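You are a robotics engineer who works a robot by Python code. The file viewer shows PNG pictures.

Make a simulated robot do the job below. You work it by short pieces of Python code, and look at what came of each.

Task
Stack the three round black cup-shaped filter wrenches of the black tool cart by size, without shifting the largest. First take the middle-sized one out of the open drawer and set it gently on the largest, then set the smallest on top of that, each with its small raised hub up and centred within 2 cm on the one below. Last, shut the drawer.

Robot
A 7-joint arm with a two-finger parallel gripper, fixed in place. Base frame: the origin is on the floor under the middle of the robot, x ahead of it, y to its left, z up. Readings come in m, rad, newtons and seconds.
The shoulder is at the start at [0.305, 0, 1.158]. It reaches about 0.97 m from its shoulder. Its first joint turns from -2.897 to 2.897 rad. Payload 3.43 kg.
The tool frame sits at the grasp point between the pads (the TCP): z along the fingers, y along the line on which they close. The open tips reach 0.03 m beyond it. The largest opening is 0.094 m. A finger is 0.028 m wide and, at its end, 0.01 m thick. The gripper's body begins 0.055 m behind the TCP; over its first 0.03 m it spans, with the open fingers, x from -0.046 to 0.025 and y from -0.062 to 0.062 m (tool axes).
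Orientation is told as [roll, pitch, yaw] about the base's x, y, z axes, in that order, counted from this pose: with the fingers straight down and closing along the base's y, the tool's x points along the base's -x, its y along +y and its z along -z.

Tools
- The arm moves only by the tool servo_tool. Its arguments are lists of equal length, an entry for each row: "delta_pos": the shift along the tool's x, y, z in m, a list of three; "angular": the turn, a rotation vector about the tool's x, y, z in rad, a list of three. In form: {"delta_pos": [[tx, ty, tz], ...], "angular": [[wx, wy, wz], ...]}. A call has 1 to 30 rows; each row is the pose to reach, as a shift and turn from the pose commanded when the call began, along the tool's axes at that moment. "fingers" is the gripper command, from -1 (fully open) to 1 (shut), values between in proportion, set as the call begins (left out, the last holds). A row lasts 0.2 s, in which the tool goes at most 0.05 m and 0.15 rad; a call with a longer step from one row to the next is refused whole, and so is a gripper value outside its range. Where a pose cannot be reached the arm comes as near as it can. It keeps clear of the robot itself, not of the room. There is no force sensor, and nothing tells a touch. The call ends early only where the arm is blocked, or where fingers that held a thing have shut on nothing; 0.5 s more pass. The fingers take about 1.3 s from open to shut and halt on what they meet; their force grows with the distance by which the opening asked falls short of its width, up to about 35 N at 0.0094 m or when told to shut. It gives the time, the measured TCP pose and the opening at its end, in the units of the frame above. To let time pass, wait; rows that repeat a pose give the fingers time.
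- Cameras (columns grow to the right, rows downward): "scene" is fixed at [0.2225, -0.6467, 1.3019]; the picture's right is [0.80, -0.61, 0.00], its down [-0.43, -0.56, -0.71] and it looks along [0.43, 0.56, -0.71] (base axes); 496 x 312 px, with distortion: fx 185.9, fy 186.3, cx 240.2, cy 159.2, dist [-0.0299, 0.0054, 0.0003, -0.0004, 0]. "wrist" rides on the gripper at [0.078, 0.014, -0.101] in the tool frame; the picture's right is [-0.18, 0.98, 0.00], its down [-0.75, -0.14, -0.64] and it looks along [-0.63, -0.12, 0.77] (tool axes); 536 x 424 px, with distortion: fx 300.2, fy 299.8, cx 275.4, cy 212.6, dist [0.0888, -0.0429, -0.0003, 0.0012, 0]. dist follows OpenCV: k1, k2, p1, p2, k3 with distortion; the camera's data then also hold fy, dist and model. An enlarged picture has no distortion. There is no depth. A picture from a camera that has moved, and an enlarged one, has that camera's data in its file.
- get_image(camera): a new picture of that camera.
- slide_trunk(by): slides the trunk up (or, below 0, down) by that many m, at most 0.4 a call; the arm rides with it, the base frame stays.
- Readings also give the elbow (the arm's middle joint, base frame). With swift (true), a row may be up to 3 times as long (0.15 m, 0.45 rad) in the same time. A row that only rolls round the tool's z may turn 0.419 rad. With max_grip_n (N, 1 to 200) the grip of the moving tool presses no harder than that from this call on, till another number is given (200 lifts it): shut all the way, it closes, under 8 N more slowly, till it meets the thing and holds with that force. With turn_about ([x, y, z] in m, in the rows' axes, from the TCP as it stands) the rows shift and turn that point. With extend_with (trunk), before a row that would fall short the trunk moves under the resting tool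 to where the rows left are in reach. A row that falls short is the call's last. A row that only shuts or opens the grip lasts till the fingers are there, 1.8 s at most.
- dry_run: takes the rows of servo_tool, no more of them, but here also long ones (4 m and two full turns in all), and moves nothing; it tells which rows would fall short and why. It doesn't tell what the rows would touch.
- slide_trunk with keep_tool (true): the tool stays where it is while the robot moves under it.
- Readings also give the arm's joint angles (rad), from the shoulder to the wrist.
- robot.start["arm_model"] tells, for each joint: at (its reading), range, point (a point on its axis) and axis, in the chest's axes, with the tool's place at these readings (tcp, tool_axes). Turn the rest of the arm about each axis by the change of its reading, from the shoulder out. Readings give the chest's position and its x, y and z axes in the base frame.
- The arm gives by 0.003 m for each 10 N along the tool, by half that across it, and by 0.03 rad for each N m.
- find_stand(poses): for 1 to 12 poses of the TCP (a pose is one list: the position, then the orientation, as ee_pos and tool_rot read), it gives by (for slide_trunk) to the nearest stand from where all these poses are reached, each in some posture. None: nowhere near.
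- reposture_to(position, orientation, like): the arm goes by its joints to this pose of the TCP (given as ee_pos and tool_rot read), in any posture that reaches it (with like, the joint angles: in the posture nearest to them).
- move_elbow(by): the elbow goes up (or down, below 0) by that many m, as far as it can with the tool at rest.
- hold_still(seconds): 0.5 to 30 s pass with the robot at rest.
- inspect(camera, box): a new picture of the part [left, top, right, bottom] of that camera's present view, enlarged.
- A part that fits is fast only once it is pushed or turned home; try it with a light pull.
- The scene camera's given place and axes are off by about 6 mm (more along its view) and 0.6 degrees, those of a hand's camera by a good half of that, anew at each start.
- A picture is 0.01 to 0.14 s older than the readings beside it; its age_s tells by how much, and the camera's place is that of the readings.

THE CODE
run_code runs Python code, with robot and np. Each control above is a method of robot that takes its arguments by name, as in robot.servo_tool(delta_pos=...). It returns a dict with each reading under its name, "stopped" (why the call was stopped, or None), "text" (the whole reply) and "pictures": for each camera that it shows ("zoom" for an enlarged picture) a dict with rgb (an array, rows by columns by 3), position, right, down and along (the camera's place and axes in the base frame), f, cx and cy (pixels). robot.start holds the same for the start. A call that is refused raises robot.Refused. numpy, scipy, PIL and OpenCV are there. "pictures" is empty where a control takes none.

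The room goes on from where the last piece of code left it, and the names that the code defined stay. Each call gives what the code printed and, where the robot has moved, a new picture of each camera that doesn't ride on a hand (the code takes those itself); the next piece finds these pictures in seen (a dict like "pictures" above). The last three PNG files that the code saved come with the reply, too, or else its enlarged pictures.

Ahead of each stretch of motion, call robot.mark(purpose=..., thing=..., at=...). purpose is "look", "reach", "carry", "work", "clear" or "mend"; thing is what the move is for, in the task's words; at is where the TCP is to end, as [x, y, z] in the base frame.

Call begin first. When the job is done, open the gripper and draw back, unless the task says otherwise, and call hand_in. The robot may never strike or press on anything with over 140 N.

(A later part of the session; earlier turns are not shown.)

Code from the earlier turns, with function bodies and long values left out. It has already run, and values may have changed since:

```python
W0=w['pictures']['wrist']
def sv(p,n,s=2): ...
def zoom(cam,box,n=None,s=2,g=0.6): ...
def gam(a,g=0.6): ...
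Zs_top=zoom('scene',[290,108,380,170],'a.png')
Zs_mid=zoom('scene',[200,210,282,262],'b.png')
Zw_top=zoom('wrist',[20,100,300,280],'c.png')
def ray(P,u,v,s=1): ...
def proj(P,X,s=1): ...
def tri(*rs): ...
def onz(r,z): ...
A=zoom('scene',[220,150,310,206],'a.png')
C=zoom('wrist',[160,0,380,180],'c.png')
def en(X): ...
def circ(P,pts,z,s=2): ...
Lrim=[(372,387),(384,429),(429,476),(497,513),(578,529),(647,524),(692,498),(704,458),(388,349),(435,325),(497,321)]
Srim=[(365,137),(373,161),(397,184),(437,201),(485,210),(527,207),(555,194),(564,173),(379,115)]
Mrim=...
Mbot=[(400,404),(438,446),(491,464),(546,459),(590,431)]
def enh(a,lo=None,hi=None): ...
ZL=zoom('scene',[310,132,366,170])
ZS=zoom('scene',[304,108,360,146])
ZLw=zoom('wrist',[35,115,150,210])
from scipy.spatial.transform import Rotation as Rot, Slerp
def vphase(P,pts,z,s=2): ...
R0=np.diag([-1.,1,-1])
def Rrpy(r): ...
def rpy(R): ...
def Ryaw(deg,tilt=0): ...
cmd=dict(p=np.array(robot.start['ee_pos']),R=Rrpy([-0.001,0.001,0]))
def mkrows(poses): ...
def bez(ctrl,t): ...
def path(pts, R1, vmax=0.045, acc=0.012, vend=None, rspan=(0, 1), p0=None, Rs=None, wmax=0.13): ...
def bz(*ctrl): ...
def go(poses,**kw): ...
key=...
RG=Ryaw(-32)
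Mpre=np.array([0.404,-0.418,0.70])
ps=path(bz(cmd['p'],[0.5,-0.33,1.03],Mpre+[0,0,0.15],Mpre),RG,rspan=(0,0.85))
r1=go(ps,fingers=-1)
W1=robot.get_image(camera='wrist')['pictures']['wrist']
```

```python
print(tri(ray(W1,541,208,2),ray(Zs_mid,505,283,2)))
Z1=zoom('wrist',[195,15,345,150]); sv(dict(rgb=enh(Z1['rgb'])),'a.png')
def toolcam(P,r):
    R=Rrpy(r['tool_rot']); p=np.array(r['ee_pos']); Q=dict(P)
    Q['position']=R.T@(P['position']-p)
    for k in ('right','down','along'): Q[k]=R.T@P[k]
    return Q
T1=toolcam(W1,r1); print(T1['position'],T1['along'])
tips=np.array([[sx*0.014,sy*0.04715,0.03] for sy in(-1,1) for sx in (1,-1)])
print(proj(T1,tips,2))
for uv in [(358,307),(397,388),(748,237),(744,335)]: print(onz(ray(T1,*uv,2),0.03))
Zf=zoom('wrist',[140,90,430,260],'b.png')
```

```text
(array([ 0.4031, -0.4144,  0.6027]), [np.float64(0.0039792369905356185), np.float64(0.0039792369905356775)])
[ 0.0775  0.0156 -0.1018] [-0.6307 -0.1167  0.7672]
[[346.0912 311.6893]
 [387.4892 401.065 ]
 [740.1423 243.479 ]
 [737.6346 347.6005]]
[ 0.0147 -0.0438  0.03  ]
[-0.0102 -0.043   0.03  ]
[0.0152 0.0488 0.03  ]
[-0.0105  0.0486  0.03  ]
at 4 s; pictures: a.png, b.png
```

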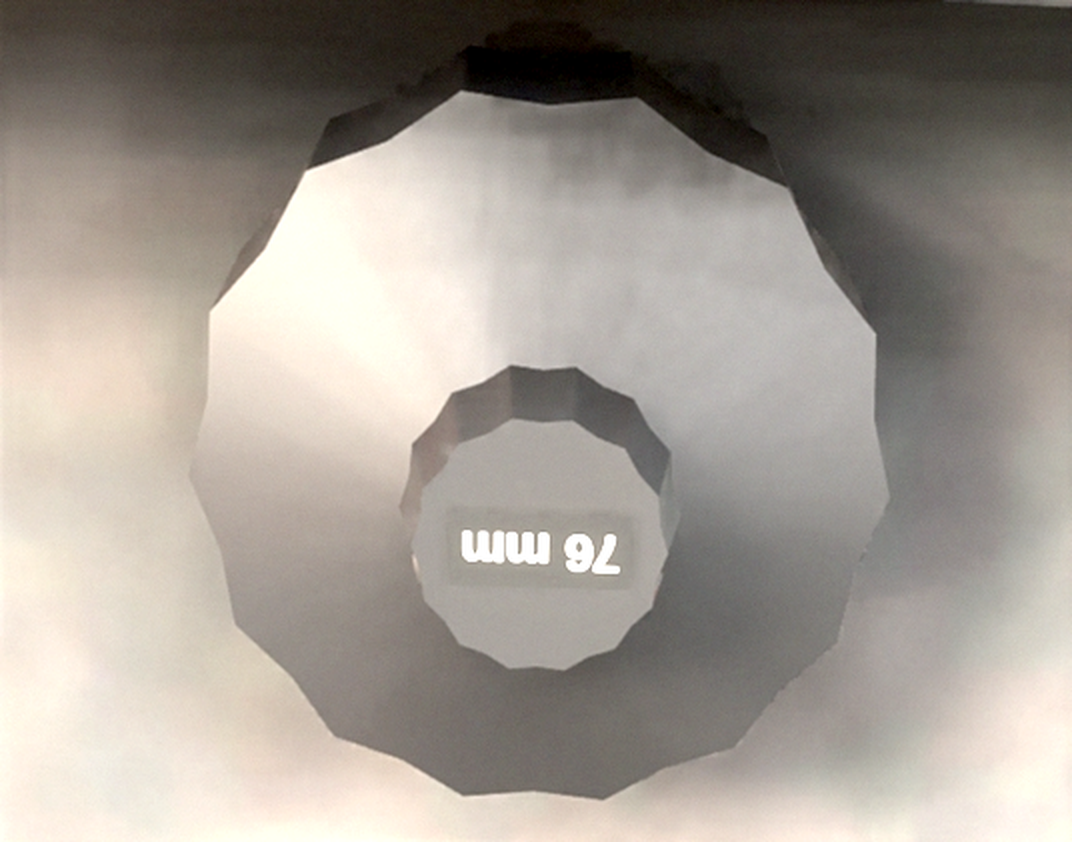

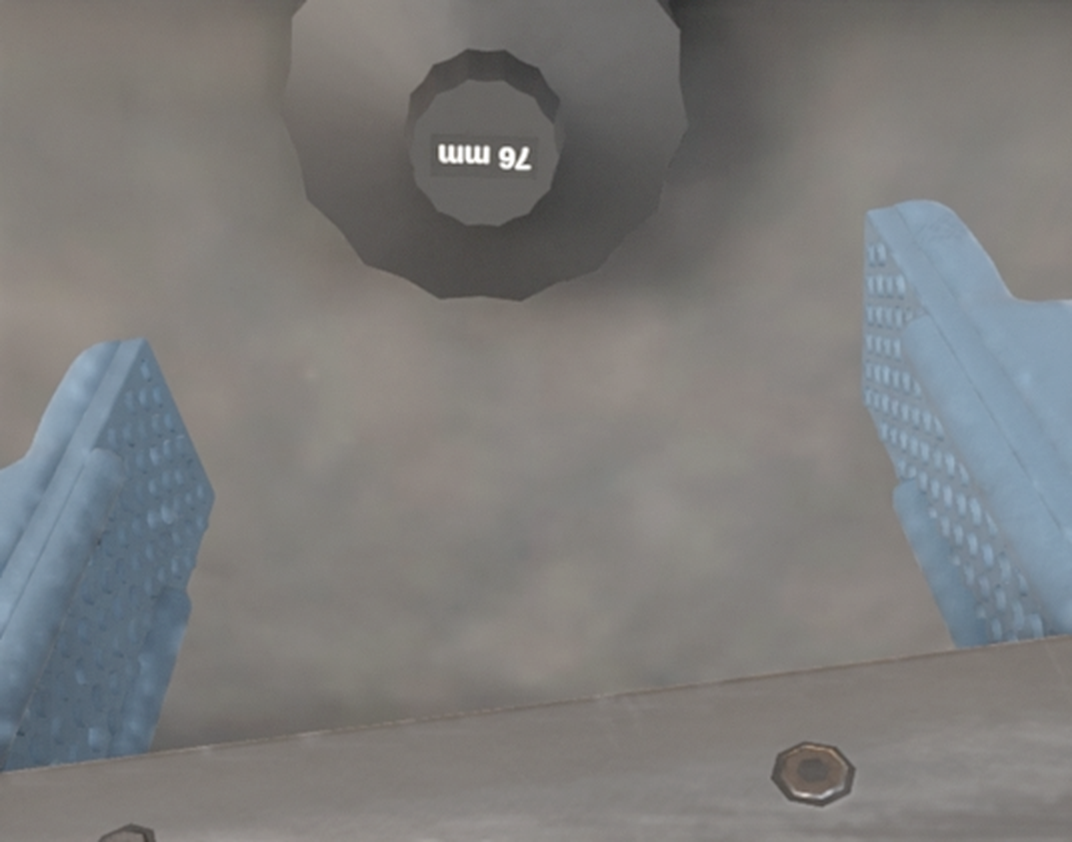

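```python
from scipy.optimize import least_squares
r0=robot.start
POSES={0:r0,1:r1}
OBS=[]  # (P, poseid or None, kind, key, uv, scale, sigma px in displayed scale)
def addv(P,pid,obj,lev,pts,s,sig=2):
    for uv in pts: OBS.append(dict(P=P,pid=pid,kind='v',obj=obj,lev=lev,uv=uv,s=s,sig=sig))
def addp(P,pid,name,uv,s,sig=3): OBS.append(dict(P=P,pid=pid,kind='p',name=name,uv=uv,s=s,sig=sig))
def addt(P,pid,tp,sx,sy,uv,s,sig=3): OBS.append(dict(P=P,pid=pid,kind='t',tp=tp,sx=sx,sy=sy,uv=uv,s=s,sig=sig))
addv(ZL,None,'L','rim',[(374,349),(405,459),(513,572),(680,660),(872,705),(1045,692),(1158,628),(1190,521),(418,259),(528,204),(684,193)],3,3)
addv(ZL,None,'L','bot',[(309,498),(338,609),(442,722),(604,811),(790,856),(958,842)],3,3)
addv(ZL,None,'L','hub',[(836,314)],3,4)
addv(ZLw,0,'L','rim',[(177,211),(319,166),(499,190),(675,276),(803,403),(863,540),(851,658),(775,739),(649,773)],2,3)
addv(ZLw,0,'L','bot',[(288,120),(423,74),(591,97),(755,181),(876,305),(930,437)],2,3)
addv(ZLw,0,'L','hub',[(425,578)],2,4)
addv(ZS,None,'S','rim',[(504,328),(523,386),(586,442),(685,487),(799,509),(902,503),(971,471),(993,417),(531,283),(601,252)],3,3)
addv(ZS,None,'S','bot',[(450,475),(468,533),(530,590),(627,636),(737,658),(836,651),(903,619)],3,3)
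addv(ZS,None,'S','hub',[(795,257)],3,4)
addv(Zw_top,0,'S','hub',[(660,599)],2,4)
addv(Zs_mid,None,'M','rim',Mrim,2,2); addv(Zs_mid,None,'M','bot',Mbot,2,2); addv(Zs_mid,None,'M','hub',[(505,283)],2,2)
addv(Z1,1,'M','rim',[(462,90),(638,97),(788,187),(876,334),(889,498),(838,642),(736,748),(603,799),(463,796),(333,735),(235,623),(190,473),(210,311),(306,170)],2,3)
addv(Z1,1,'M','bot',[(468,45),(632,52),(767,136),(329,119)],2,3); addv(Z1,1,'M','hub',[(540,549)],2,3)
addp(A,None,'speck',(591,397),2,4); addp(C,0,'speck',(441,180),2,4)
addp(A,None,'dash',(511,306),2,4); addp(C,0,'dash',(591,178),2,4)
addp(Zs_top,None,'fleck',(270,160),2,4); addp(Zw_top,0,'fleck',(825,445),2,4)
addp(ZS,None,'fleck2',(492,250),3,8); addp(Zw_top,0,'fleck2',(876,568),2,4)
for sx,sy,uv in [(1,-1,(144,338)),(-1,-1,(214,494)),(1,1,(868,212)),(-1,1,(862,400))]: addt(Zf,1,1,sx,sy,uv,2,5)
# name: (init, prior sigma or None)
PAR={'sp':(np.zeros(3),0.004),'sr':(np.zeros(3),0.007),'wp':(np.zeros(3),0.0022),'wr':(np.zeros(3),0.004),
 'h':(np.array([0.026,0.044]),None),'ztop':(np.array([0.89]),None),'zdr':(np.array([0.565]),None),
 'L':(np.array([0.725,-0.494,np.radians(-6)]),None),'S':(np.array([0.832,-0.398,np.radians(-6)]),None),'M':(np.array([0.404,-0.416,np.radians(-6)]),None),
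 'rad':(np.array([0.0485,0.04,0.0345]),None),'tip':(np.array([0.013,0.03,0.0]),np.array([0.001,0.001,0.0007])),
 'speck':(np.array([0.683,-0.31,0.57]),None),'dash':(np.array([0.693,-0.25,0.57]),None),'fleck':(np.array([0.80,-0.33,0.89]),None),'fleck2':(np.array([0.87,-0.33,0.89]),None)}
for k in POSES: PAR['dp%s'%k]=(np.zeros(3),0.0005); PAR['dr%s'%k]=(np.zeros(3),0.0025)
RI={'L':0,'M':1,'S':2}
def tpose(q,k):
    r=POSES[k]; return np.array(r['ee_pos'])+q['dp%s'%k], Rot.from_rotvec(q['dr%s'%k]).as_matrix()@Rrpy(r['tool_rot'])
def cam(q,P,pid):
    Q=dict(P)
    if pid is None:
        D=Rot.from_rotvec(q['sr']).as_matrix(); Q['position']=P['position']+q['sp']
        for k in ('right','down','along'): Q[k]=D@P[k]
    else:
        T=toolcam(P,POSES[pid]); p,R=tpose(q,pid); D=R@Rot.from_rotvec(q['wr']).as_matrix()
        Q['position']=p+R@(T['position']+q['wp'])
        for k in ('right','down','along'): Q[k]=D@T[k]
    return Q
def objpts(q,obj,lev):
    o=q[obj]; rad=q['rad'][RI[obj[0]]]
    if len(o)==3: c=np.array([o[0],o[1],q['zdr'][0] if obj=='M' else q['ztop'][0]]); D=np.eye(3)
    else: c=np.array([o[0],o[1],o[3]]); D=Rot.from_rotvec([o[4],o[5],0]).as_matrix()
    if lev=='hub': X=np.array([[0,0,q['h'][1]]])
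    else:
        an=o[2]+np.arange(14)*2*np.pi/14; X=np.c_[rad*np.cos(an),rad*np.sin(an),np.full(14,q['h'][0] if lev=='rim' else 0)]
    return c+X@D.T
EXTRA=[lambda q:[(q['speck'][2]-q['zdr'][0])/0.001,(q['dash'][2]-q['zdr'][0])/0.001,(q['fleck'][2]-q['ztop'][0])/0.001,(q['fleck2'][2]-q['ztop'][0])/0.001]]
def solve(q0=None,show=()):
    keys=list(PAR); idx=np.cumsum([0]+[len(PAR[k][0]) for k in keys])
    un=lambda x:{k:x[idx[i]:idx[i+1]] for i,k in enumerate(keys)}
    x0=np.concatenate([(q0[k] if q0 and k in q0 else PAR[k][0]) for k in keys])
    def res(x,assign=False):
        q=un(x); out=[]; cc={}; pc={}
        for o in OBS:
            key=id(o['P'])
            if key not in cc: cc[key]=cam(q,o['P'],o['pid'])
            if o['kind']=='v':
                k2=(key,o['obj'],o['lev'])
                if k2 not in pc: pc[k2]=proj(cc[key],objpts(q,o['obj'],o['lev']),o['s'])
                d=pc[k2]-o['uv']
                if assign: o['i']=np.argmin((d**2).sum(1))
                out.append(d[o['i']]/o['sig'])
            else:
                if o['kind']=='p': X=q[o['name']]
                elif o['kind']=='t':
                    p,R=tpose(q,o['tp']); X=p+R@np.array([o['sx']*q['tip'][0],o['sy']*(POSES[o['tp']]['gripper_width']/2+q['tip'][2]),q['tip'][1]])
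                out.append((proj(cc[key],X,o['s'])[0]-o['uv'])/o['sig'])
        for k in keys:
            if PAR[k][1] is not None: out.append((q[k]-PAR[k][0])/PAR[k][1])
        for f in EXTRA: out.append(np.array(f(q)))
        return np.concatenate(out)
    for it in range(2):
        res(x0,True); s=least_squares(res,x0,x_scale=0.002,loss='soft_l1',f_scale=2); x0=s.x
    sd=un(np.sqrt(np.diag(np.linalg.inv(s.jac.T@s.jac)))); q=un(s.x)
    print('cost',s.cost,'n',len(s.fun),'max',np.abs(s.fun).max())
    for k in (show or keys): print(k,q[k],'+-',sd[k])
    return q
q=solve()
```

```text
cost 27.481415577518675 n 235 max 3.985100031709635
sp [-0.0036 -0.0059  0.0014] +- [0.0021 0.0023 0.0021]
sr [-0.0019  0.0069 -0.0041] +- [0.0024 0.0022 0.0034]
wp [-0.0008 -0.0026 -0.001 ] +- [0.001  0.0006 0.0015]
wr [-0.0021 -0.001   0.0014] +- [0.0028 0.0027 0.003 ]
h [0.0271 0.0475] +- [0.0002 0.0004]
ztop [0.8816] +- [0.002]
zdr [0.5462] +- [0.0023]
L [ 0.7284 -0.5011 -0.1096] +- [0.0017 0.0013 0.0037]
S [ 0.8397 -0.4031 -0.1077] +- [0.0022 0.0014 0.006 ]
M [ 0.4019 -0.4194 -0.1107] +- [0.001  0.001  0.0039]
rad [0.0491 0.0407 0.0352] +- [0.0002 0.0003 0.0002]
tip [ 0.0133  0.0303 -0.0004] +- [0.0004 0.001  0.0005]
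speck [ 0.6882 -0.3118  0.5464] +- [0.0022 0.0019 0.0025]
dash [ 0.6981 -0.2502  0.5463] +- [0.0022 0.0019 0.0025]
fleck [ 0.8181 -0.3419  0.8817] +- [0.0025 0.0016 0.0022]
fleck2 [ 0.8812 -0.3386  0.8815] +- [0.0029 0.0017 0.0022]
dp0 [-0.0001  0.0002 -0.0001] +- [0.0005 0.0005 0.0005]
dr0 [ 0.0016 -0.0001  0.0001] +- [0.0023 0.0022 0.0023]
dp1 [ 0.0001 -0.0001  0.0001] +- [0.0005 0.0005 0.0005]
dr1 [ 0.0002 -0.0002 -0.001 ] +- [0.0023 0.0023 0.0024]
at 4 s; pictures: none, as the robot has not moved
```

```python
Mg=np.array([0.4016,-0.4200,0.585])
robot.mark(purpose='reach',thing='middle-sized filter wrench in the open drawer',at=Mg.tolist())
ps=path(bz(cmd['p'],Mg+[0,0,0.07],Mg),RG,vmax=0.03,acc=0.01,vend=0.006); print(len(ps))
r2=go(ps)
W2=robot.get_image(camera='wrist')['pictures']['wrist']
Z2=zoom('wrist',[140,60,430,290]); sv(dict(rgb=enh(Z2['rgb'])),'a.png')
S2=zoom('scene',[200,210,282,262],'b.png')
T=cam(q,Z2,None) 
POSES[2]=r2
def addpose(k,r):
    POSES[k]=r; PAR['dp%s'%k]=(np.zeros(3),0.0005); PAR['dr%s'%k]=(np.zeros(3),0.0025); q['dp%s'%k]=np.zeros(3); q['dr%s'%k]=np.zeros(3)
addpose(2,r2)
print(proj(cam(q,Z2,2),objpts(q,'M','rim'),2).round()); print(proj(cam(q,Z2,2),objpts(q,'M','hub'),2))
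```

```text
8
time: 6.3
ee_pos: [0.4009, -0.4201, 0.5856]
tool_rot: [0.003, 0.002, -0.559]
gripper_width: 0.0943
joint angles: [0.421, 1.077, 2.094, 1.686, -0.97, -1.18, -1.805]
elbow: [0.6094, -0.1721, 0.9483]
joints allow a turn about the tool's z of: [5.061, -1.92]
trunk travel left (down, up): [-0.273, 0.217]
chest position: [0.3076, -0.0011, 1.1564]
chest axes: [[1.0, 0.0, -0.0013], [0.0, 1.0, 0.0005], [0.0013, -0.0005, 1.0]]
cmd [ 0.4016 -0.42    0.585 ] [ 0.      0.     -0.5585] err [-0.0007 -0.0001  0.0006]
[[698. 637.]
 [797. 563.]
 [858. 455.]
 [861. 327.]
 [788. 203.]
 [643. 122.]
 [463. 116.]
 [305. 187.]
 [214. 307.]
 [200. 437.]
 [249. 549.]
 [340. 628.]
 [455. 670.]
 [579. 673.]]
[[536.4    552.3211]]
at 6 s; pictures: scene, a.png, b.png
```

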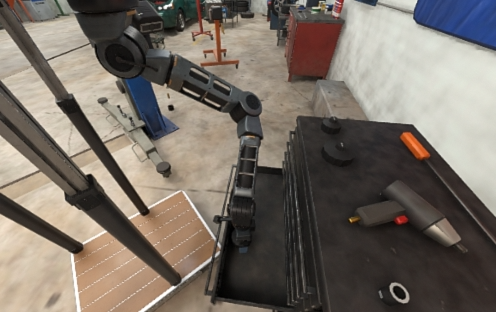

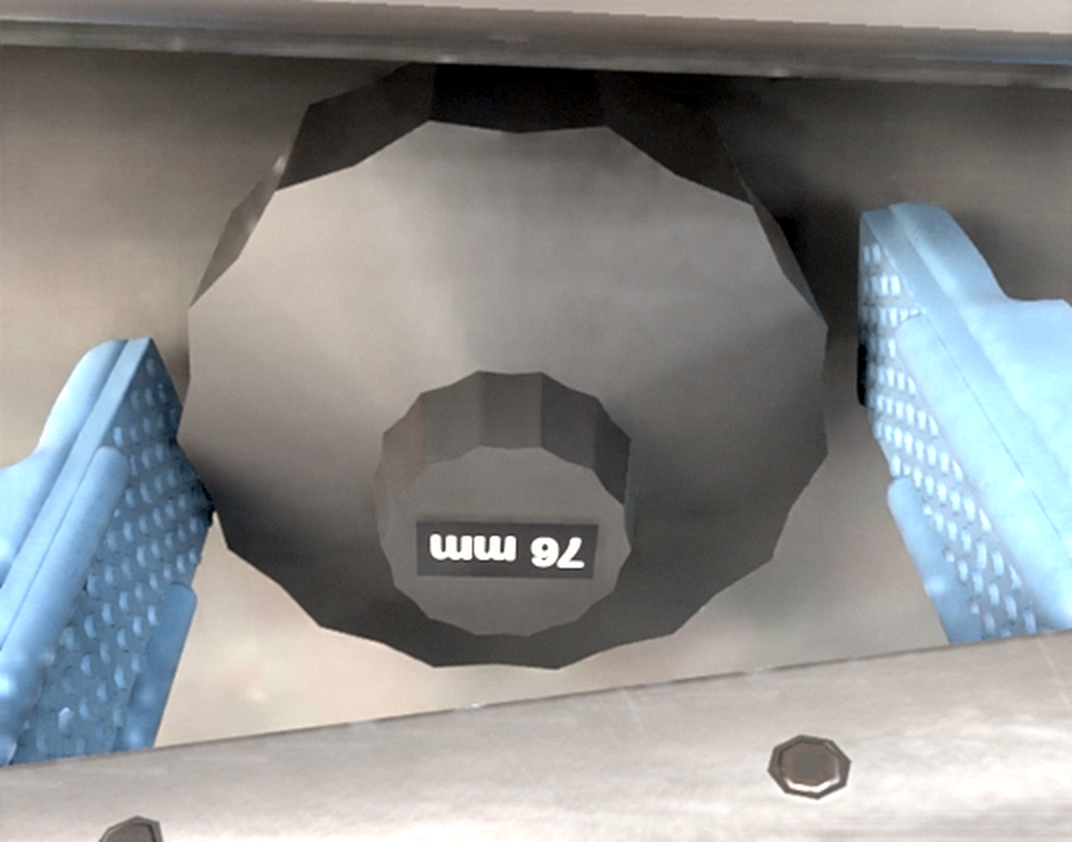

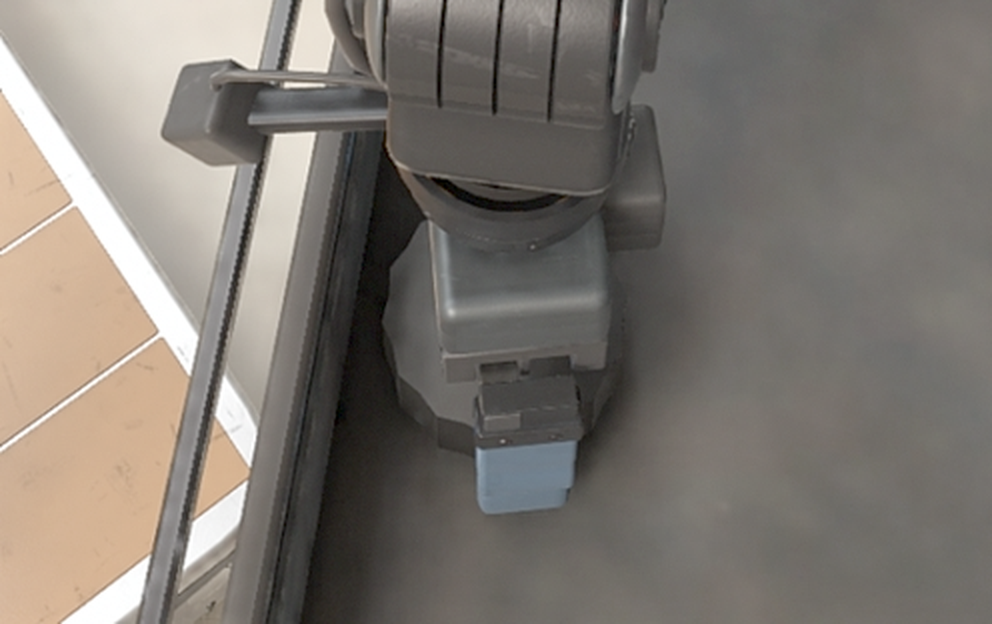

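```python
addv(Z2,2,'M','rim',[(429,121),(607,127),(752,206),(827,328),(828,455),(772,560),(675,632),(558,669),(435,667),(320,626),(228,548),(179,438),(190,310),(276,191)],2,3)
addv(Z2,2,'M','bot',[(309,105)],2,3); addv(Z2,2,'M','hub',[(507,551)],2,3)
q=solve(q)
p,R=tpose(q,2); print('in tool',R.T@(np.r_[q['M'][:2],q['zdr']]-p))
for P,k in ((W0,0),(W1,1),(W2,2)):
    T=toolcam(P,POSES[k]); print(T['position'],T['right'],T['along'])
```

```text
cost 36.30303653983726 n 273 max 4.146824619916458
sp [-0.0049 -0.0088  0.0021] +- [0.0021 0.0022 0.0021]
sr [-0.0025  0.0065 -0.0029] +- [0.0024 0.0022 0.0034]
wp [-0.0008 -0.0022 -0.0008] +- [0.0009 0.0006 0.0015]
wr [ 0.0011 -0.0017  0.0013] +- [0.0025 0.0024 0.003 ]
h [0.0272 0.0478] +- [0.0002 0.0003]
ztop [0.8805] +- [0.002]
zdr [0.5441] +- [0.0018]
L [ 0.7296 -0.5029 -0.1083] +- [0.0016 0.0012 0.0037]
S [ 0.8412 -0.4043 -0.1059] +- [0.0021 0.0014 0.0059]
M [ 0.4015 -0.4216 -0.1079] +- [0.0009 0.001  0.0035]
rad [0.0493 0.0409 0.0353] +- [0.0002 0.0002 0.0002]
tip [ 0.0133  0.0303 -0.0004] +- [0.0004 0.001  0.0005]
speck [ 0.6889 -0.3134  0.5443] +- [0.002  0.0019 0.0021]
dash [ 0.6987 -0.2516  0.5441] +- [0.0021 0.0019 0.0021]
fleck [ 0.8194 -0.3428  0.8806] +- [0.0024 0.0016 0.0022]
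fleck2 [ 0.8828 -0.3395  0.8804] +- [0.0028 0.0017 0.0022]
dp0 [-0.      0.0001 -0.0001] +- [0.0005 0.0005 0.0005]
dr0 [ 0.002  -0.      0.0006] +- [0.0023 0.0022 0.0023]
dp1 [-0.0004 -0.0013 -0.0002] +- [0.0004 0.0007 0.0004]
dr1 [-0.0017  0.0013 -0.0001] +- [0.0025 0.0023 0.0021]
dp2 [0.0006 0.0011 0.0002] +- [0.0005 0.0007 0.0005]
dr2 [ 0.0001 -0.0009 -0.0013] +- [0.0023 0.0024 0.0022]
in tool [-0.0014 -0.0023  0.0418]
[ 0.0771  0.0137 -0.1   ] [-0.1819  0.9834 -0.0021] [-0.6318 -0.1152  0.7665]
[ 0.0775  0.0156 -0.1018] [-0.1825  0.9833 -0.0004] [-0.6307 -0.1167  0.7672]
[ 0.0778  0.0145 -0.1006] [-0.1854  0.9827 -0.0003] [-0.6323 -0.1191  0.7656]
at 6 s; pictures: none, as the robot has not moved
```

```python
tgt=cmd['p']+cmd['R']@np.array([-0.0012,-0.0023,0.0025])
robot.mark(purpose='reach',thing='middle-sized filter wrench in the open drawer',at=tgt.tolist())
r3=go([(tgt,RG)]*3,fingers=1,max_grip_n=20)
Z3=zoom('wrist',[140,60,430,290]); sv(dict(rgb=enh(Z3['rgb'])),'a.png')
W3=robot.get_image(camera='wrist')['pictures']['wrist']; sv(dict(rgb=gam(W3['rgb'])),'b.png')
```

```text
time: 7.6
ee_pos: [0.3993, -0.4234, 0.583]
tool_rot: [0.004, -0.002, -0.558]
gripper_width: 0.0837
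joint angles: [0.426, 1.072, 2.093, 1.676, -0.967, -1.18, -1.803]
elbow: [0.6068, -0.1747, 0.9484]
joints allow a turn about the tool's z of: [5.061, -1.92]
trunk travel left (down, up): [-0.273, 0.217]
chest position: [0.3076, -0.0011, 1.1565]
chest axes: [[1.0, 0.0, -0.0013], [0.0, 1.0, 0.0005], [0.0013, -0.0005, 1.0]]
cmd [ 0.4014 -0.4226  0.5825] [ 0.      0.     -0.5585] err [-0.0021 -0.0008  0.0005]
at 8 s; pictures: scene, a.png, b.png
```

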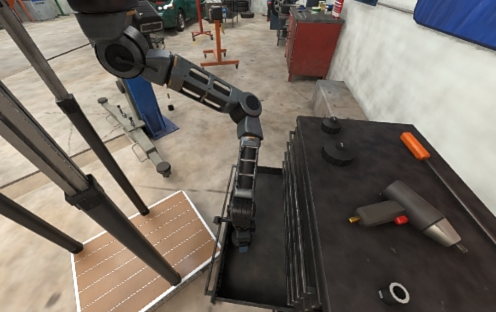

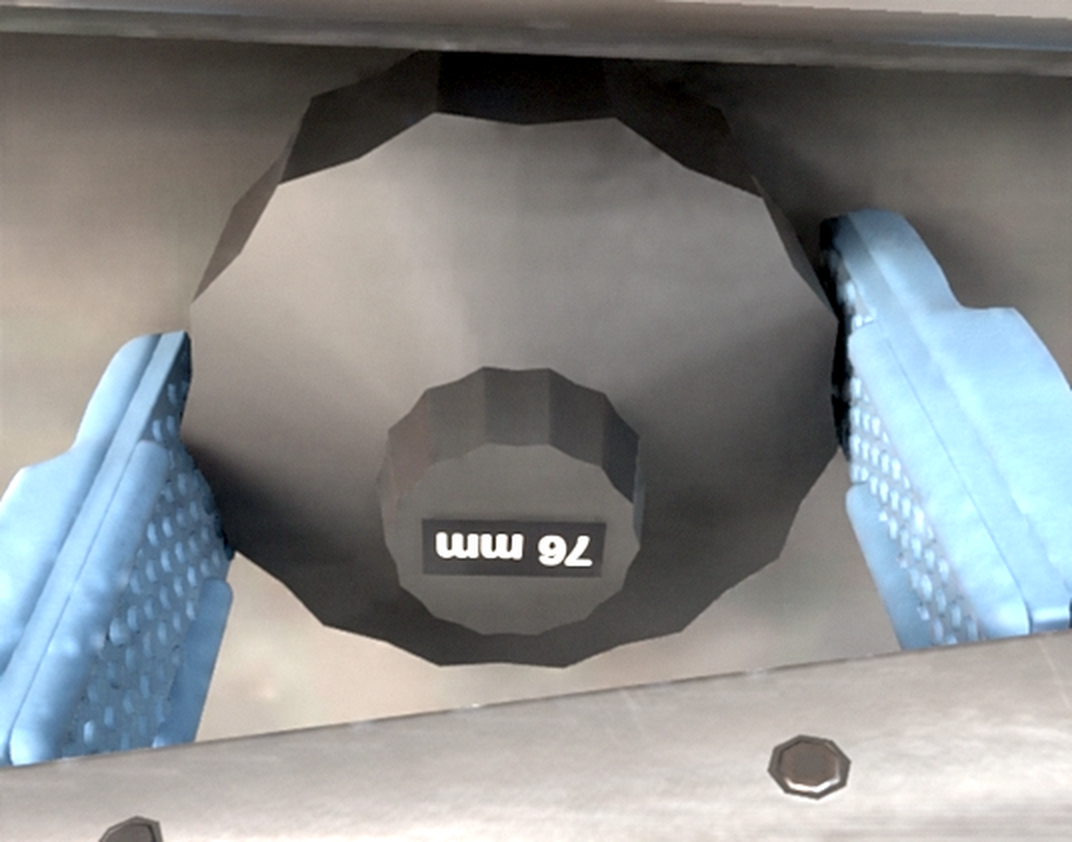

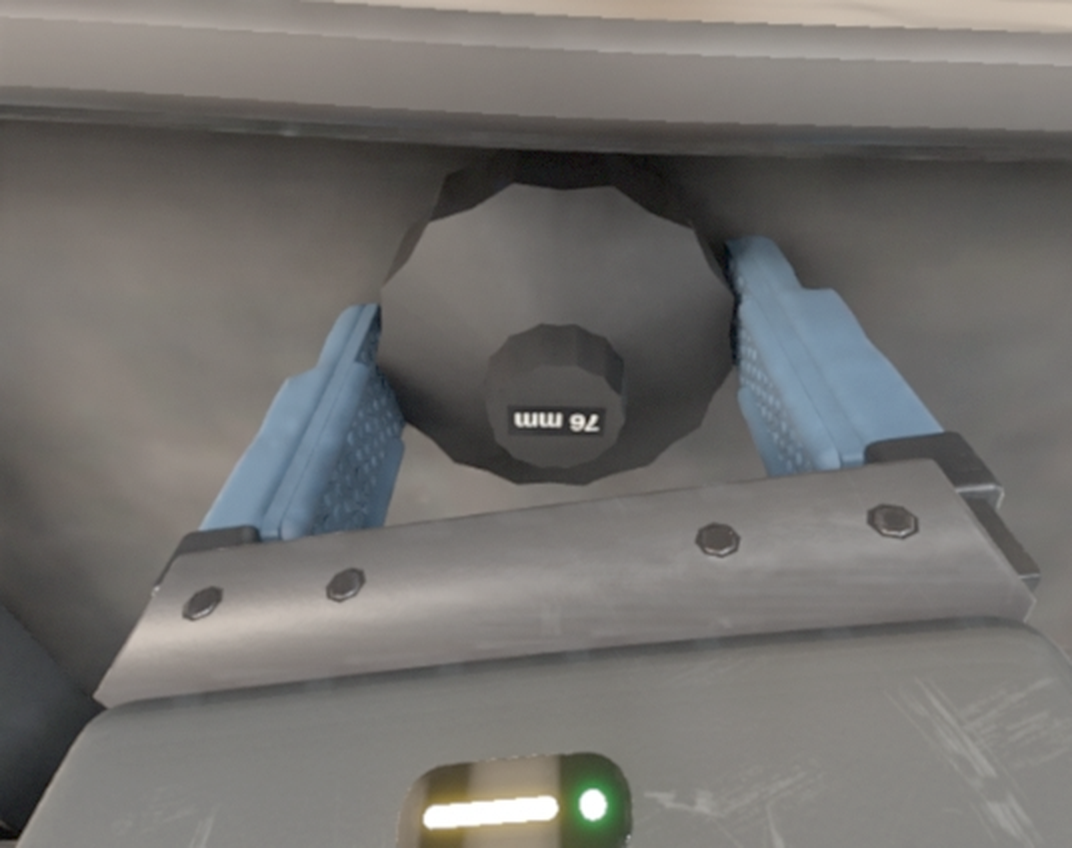

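```python
z=robot.inspect(camera='wrist',box=[140,60,430,290]); print({k:v for k,v in z.items() if k!='pictures'})
Z3b=z['pictures']['zoom']; sv(dict(rgb=enh(Z3b['rgb'])),'a.png')
print(Z3['position'],Z3b['position'],Z2['position'])
```

```text
{'stopped': None, 'text': '1.86 times; it has an f, cx and cy of its own', '1.86 times; it has an f, cx and cy of its own': ''}
[ 0.3427 -0.3677  0.6854] [ 0.3427 -0.3677  0.6854] [ 0.3427 -0.3669  0.6864]
at 8 s; pictures: a.png
```

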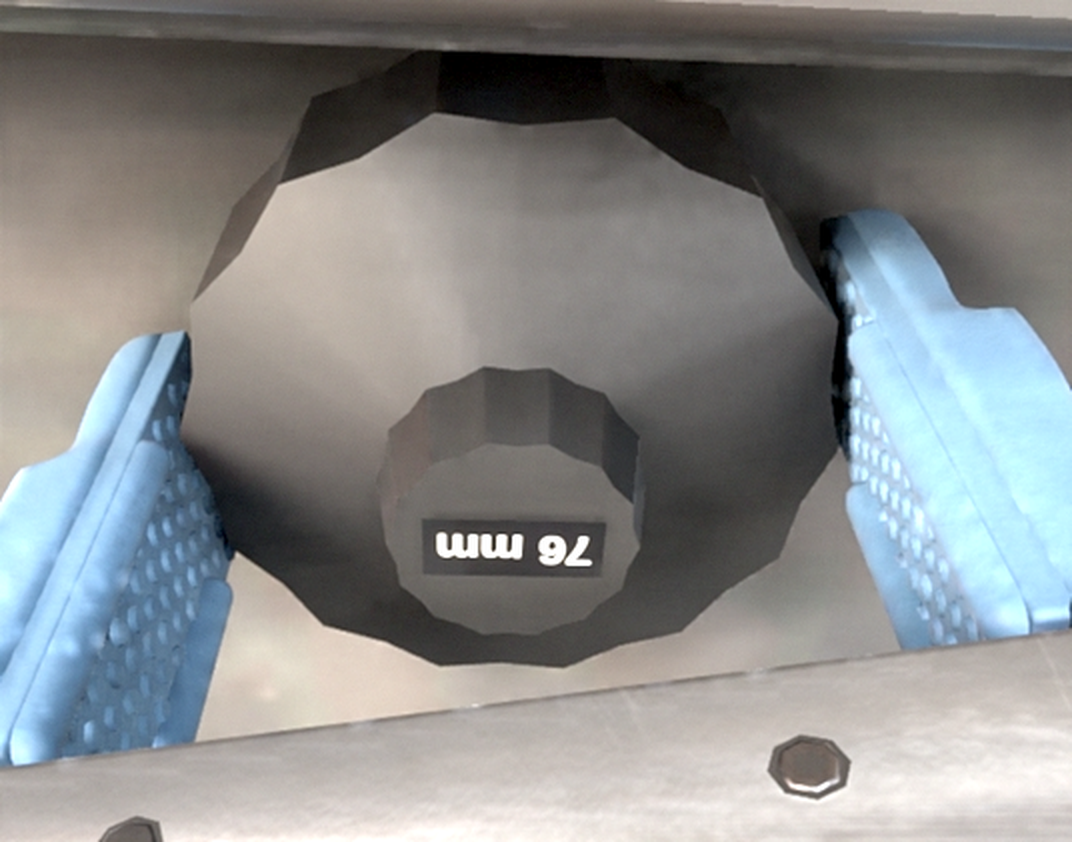

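```python
r3=robot.hold_still(seconds=0.5); print(r3['text'])
Z3=zoom('wrist',[140,60,430,290]); sv(dict(rgb=enh(Z3['rgb'])),'a.png')
z=zoom('wrist',[330,110,420,200],'b.png',g=0.5)
```

```text
time: 8.1
ee_pos: [0.3993, -0.4233, 0.583]
tool_rot: [0.004, -0.002, -0.558]
gripper_width: 0.0836
joint angles: [0.426, 1.072, 2.093, 1.676, -0.967, -1.18, -1.803]
elbow: [0.6068, -0.1747, 0.9484]
trunk travel left (down, up): [-0.273, 0.217]
chest position: [0.3076, -0.0011, 1.1564]
chest axes: [[1.0, 0.0, -0.0013], [0.0, 1.0, 0.0005], [0.0013, -0.0005, 1.0]]
at 8 s; pictures: scene, a.png, b.png
```

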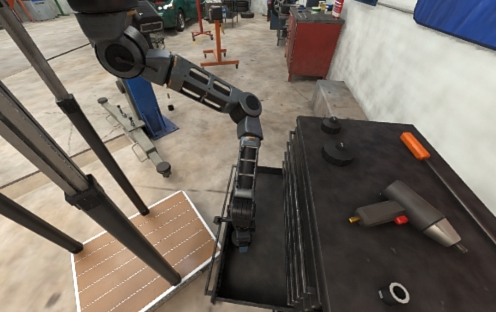

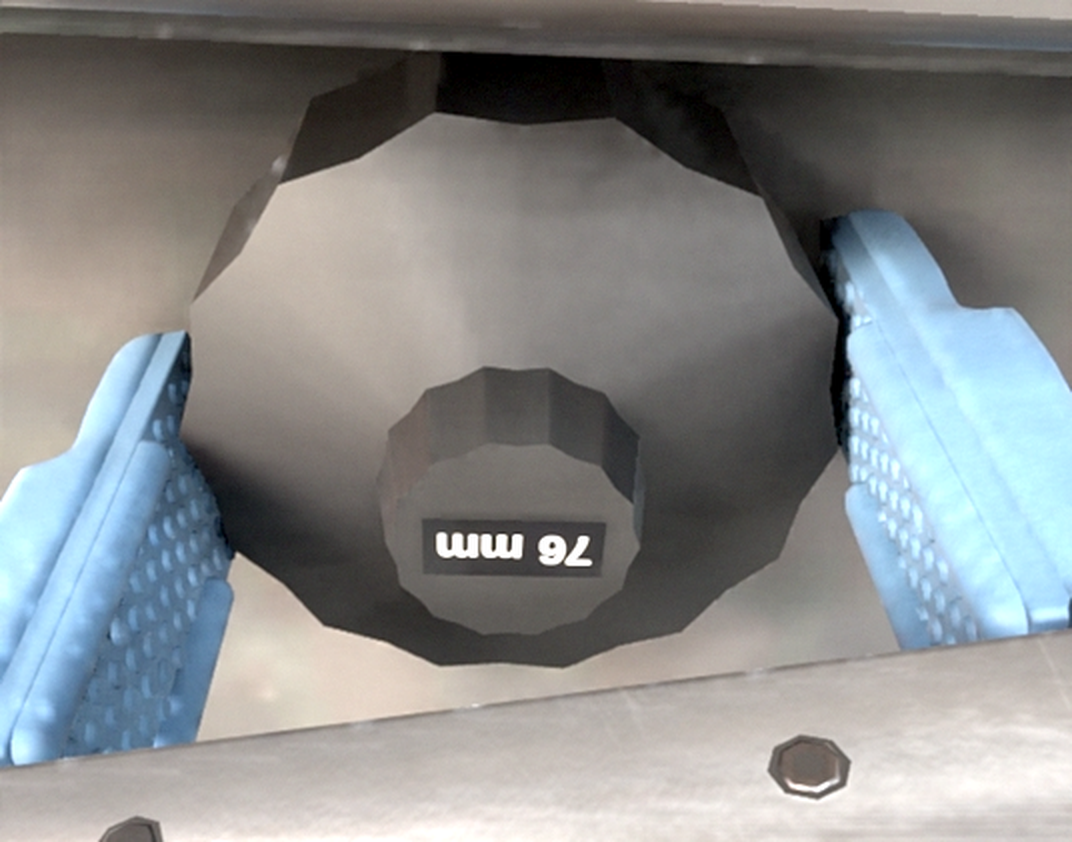

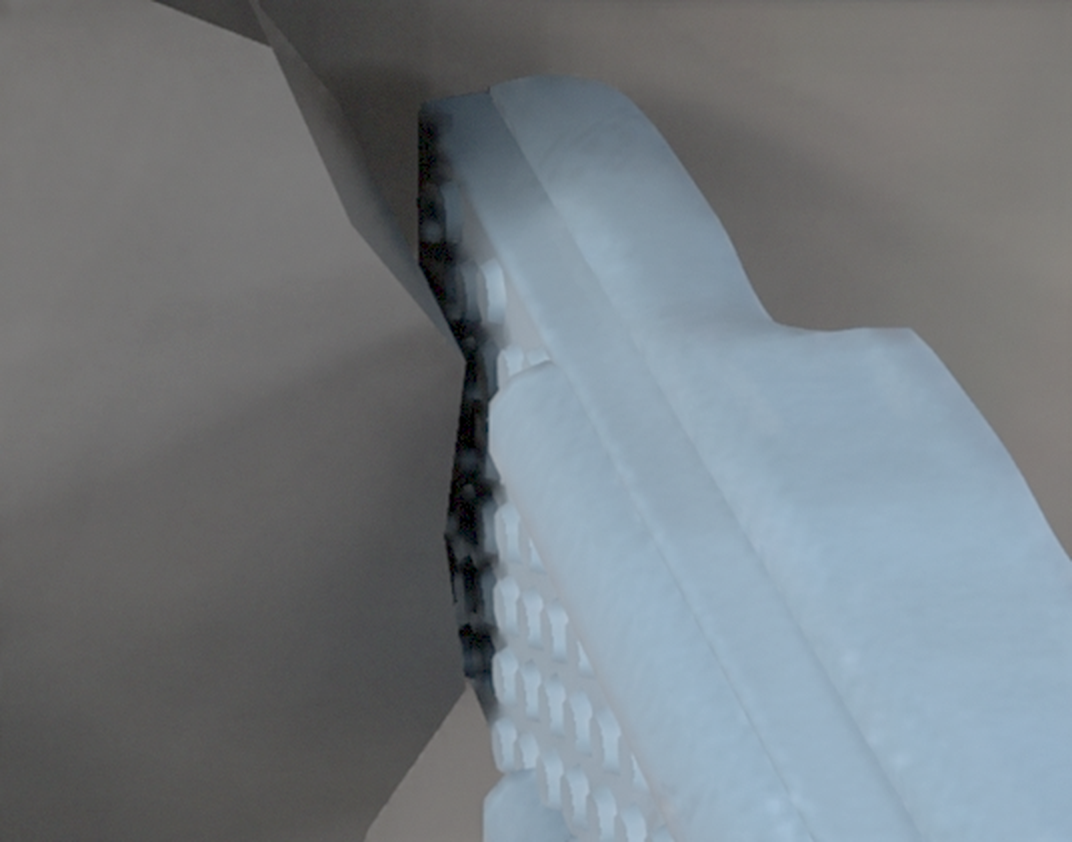

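```python
Lc=q['L'][:2].copy()
Lpre=np.r_[Lc,0.995]
p0=cmd['p']
pts=np.array(bz(p0,p0+[0.005,-0.005,0.36],[0.42,-0.425,1.12],np.r_[Lc-[0.01,0],1.07],Lpre))
E=np.array([en(x) for x in pts])
print([(round(nn,2),round(np.interp(nn,E[:,1],E[:,2]),3)) for nn in (0.6,0.64,0.66,0.68,0.72,0.78,0.84)],E[:,2].max())
ps=path(pts,RG,vmax=0.045,acc=0.008,vend=0.007); print(len(ps))
d=robot.dry_run(**mkrows(ps))['text']; print(d)
if 'every row' in d and np.interp(0.67,E[:,1],E[:,2])>0.94:
    robot.mark(purpose='carry',thing='middle-sized filter wrench',at=[Lc[0],Lc[1],0.95])
    r4=go(ps)
    Z4=zoom('wrist',[140,40,430,270]); sv(dict(rgb=enh(Z4['rgb'])),'a.png')
    S4=zoom('scene',[305,100,395,172]); sv(dict(rgb=enh(S4['rgb'],10,100)),'b.png',3)
```

```text
[(0.6, np.float64(0.856)), (0.64, np.float64(0.977)), (0.66, np.float64(1.004)), (0.68, np.float64(1.023)), (0.72, np.float64(1.044)), (0.78, np.float64(1.051)), (0.84, np.float64(1.034))] 1.0517427836156992
22
every row is in reach
time: 12.9
ee_pos: [0.7292, -0.5026, 0.997]
tool_rot: [0.004, 0.0, -0.558]
gripper_width: 0.0836
joint angles: [0.278, 1.609, 1.504, 1.272, -1.585, -1.648, -0.993]
elbow: [0.6804, -0.1472, 1.1763]
joints allow a turn about the tool's z of: [3.84, -1.92]
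trunk travel left (down, up): [-0.273, 0.217]
chest position: [0.3079, -0.0012, 1.1567]
chest axes: [[1.0, 0.0, -0.0017], [0.0, 1.0, 0.0006], [0.0017, -0.0006, 1.0]]
cmd [ 0.7296 -0.5029  0.995 ] [ 0.      0.     -0.5585] err [-0.0004  0.0003  0.002 ]
at 13 s; pictures: scene, a.png, b.png
```

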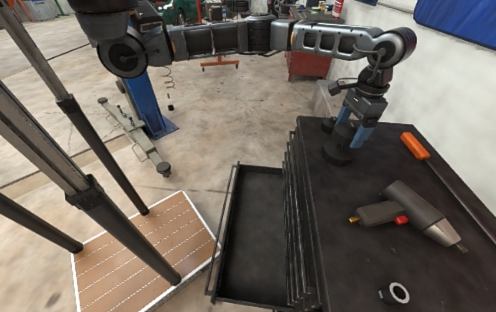

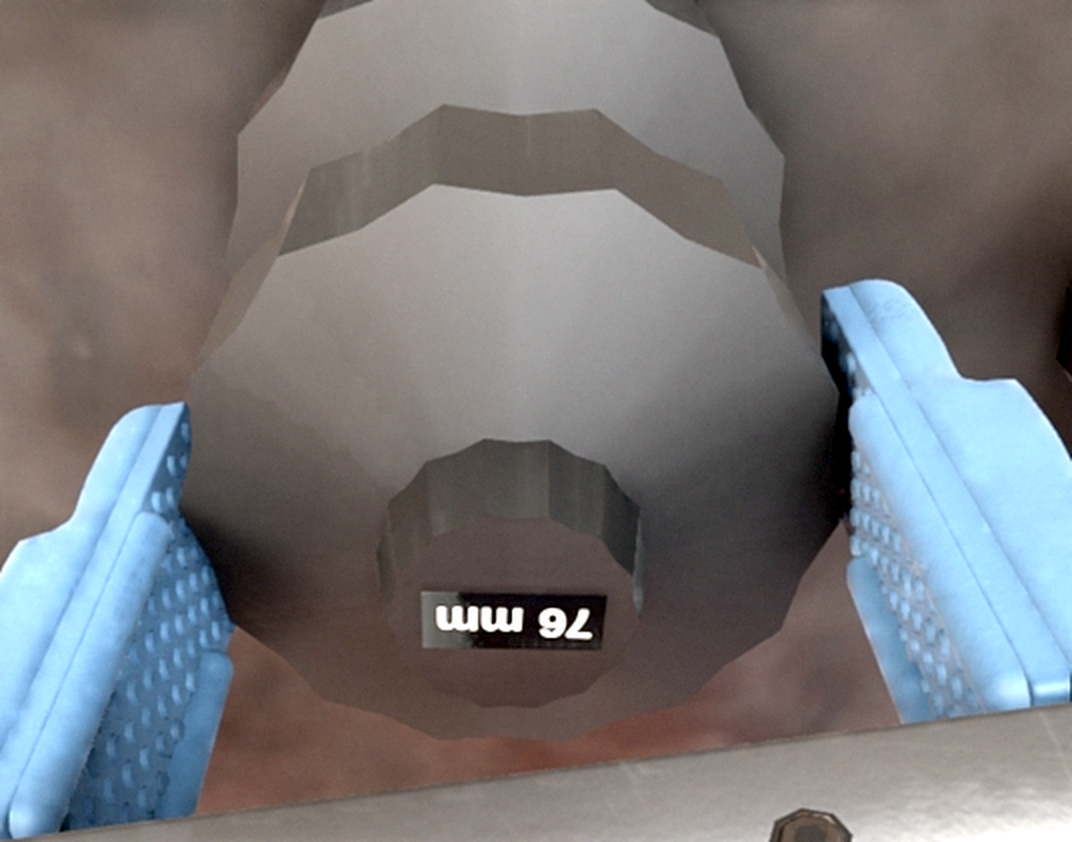

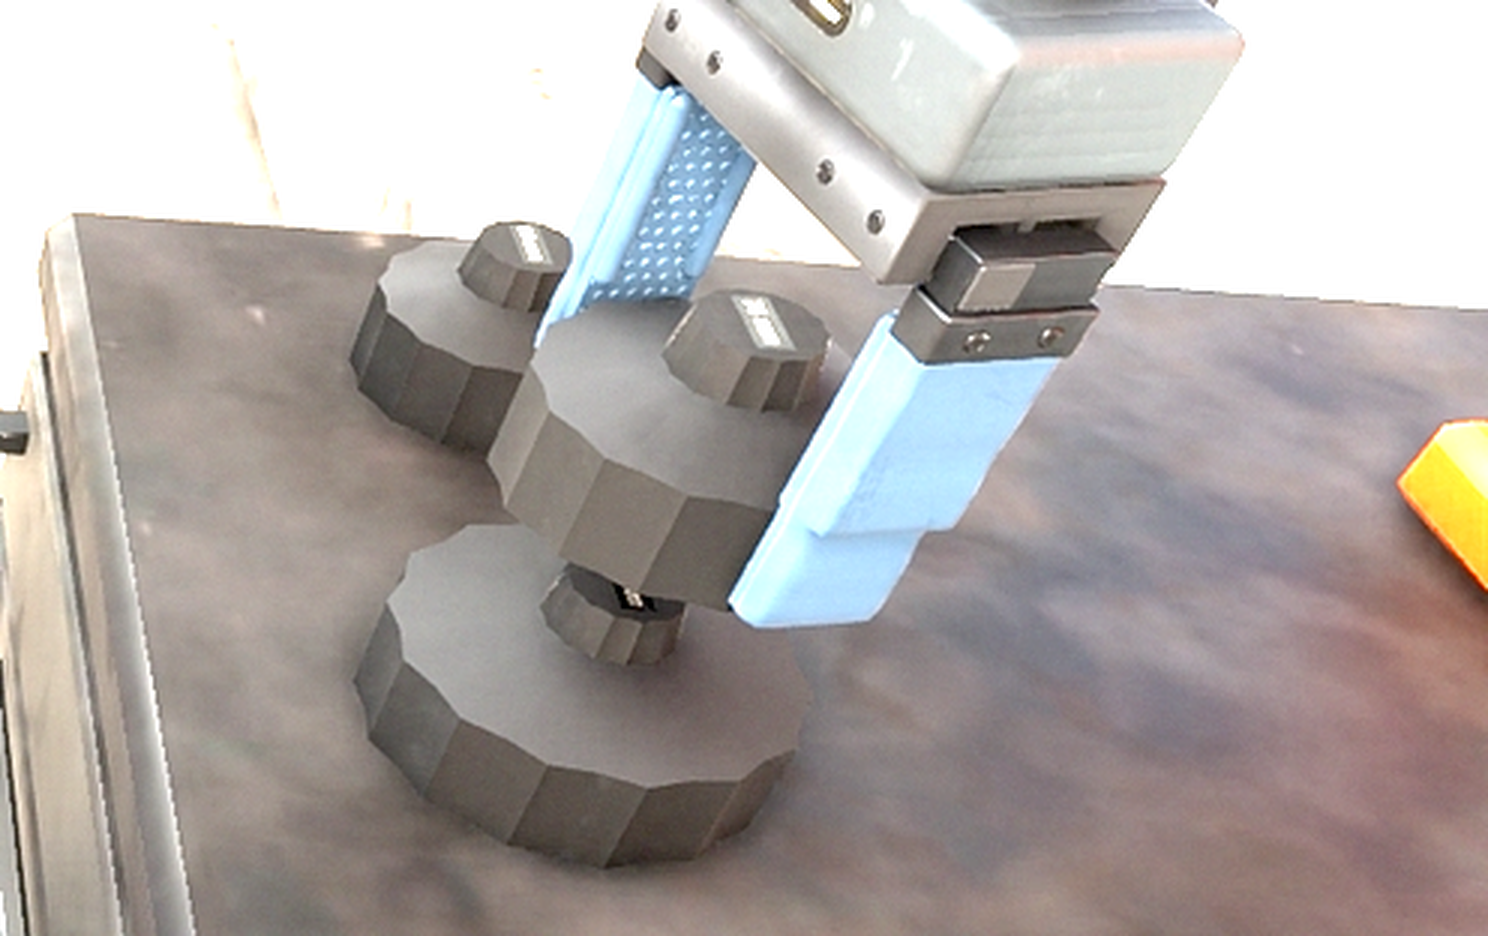

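```python
Z4b=zoom('wrist',[170,0,380,160]); sv(dict(rgb=enh(Z4b['rgb'])),'a.png')
Z4c=zoom('wrist',[400,50,536,170]); sv(dict(rgb=enh(Z4c['rgb'],5,100)),'b.png')
W4=robot.get_image(camera='wrist')['pictures']['wrist']; sv(dict(rgb=gam(W4['rgb'])),'c.png')
```

```text
at 13 s; pictures: a.png, b.png, c.png
```

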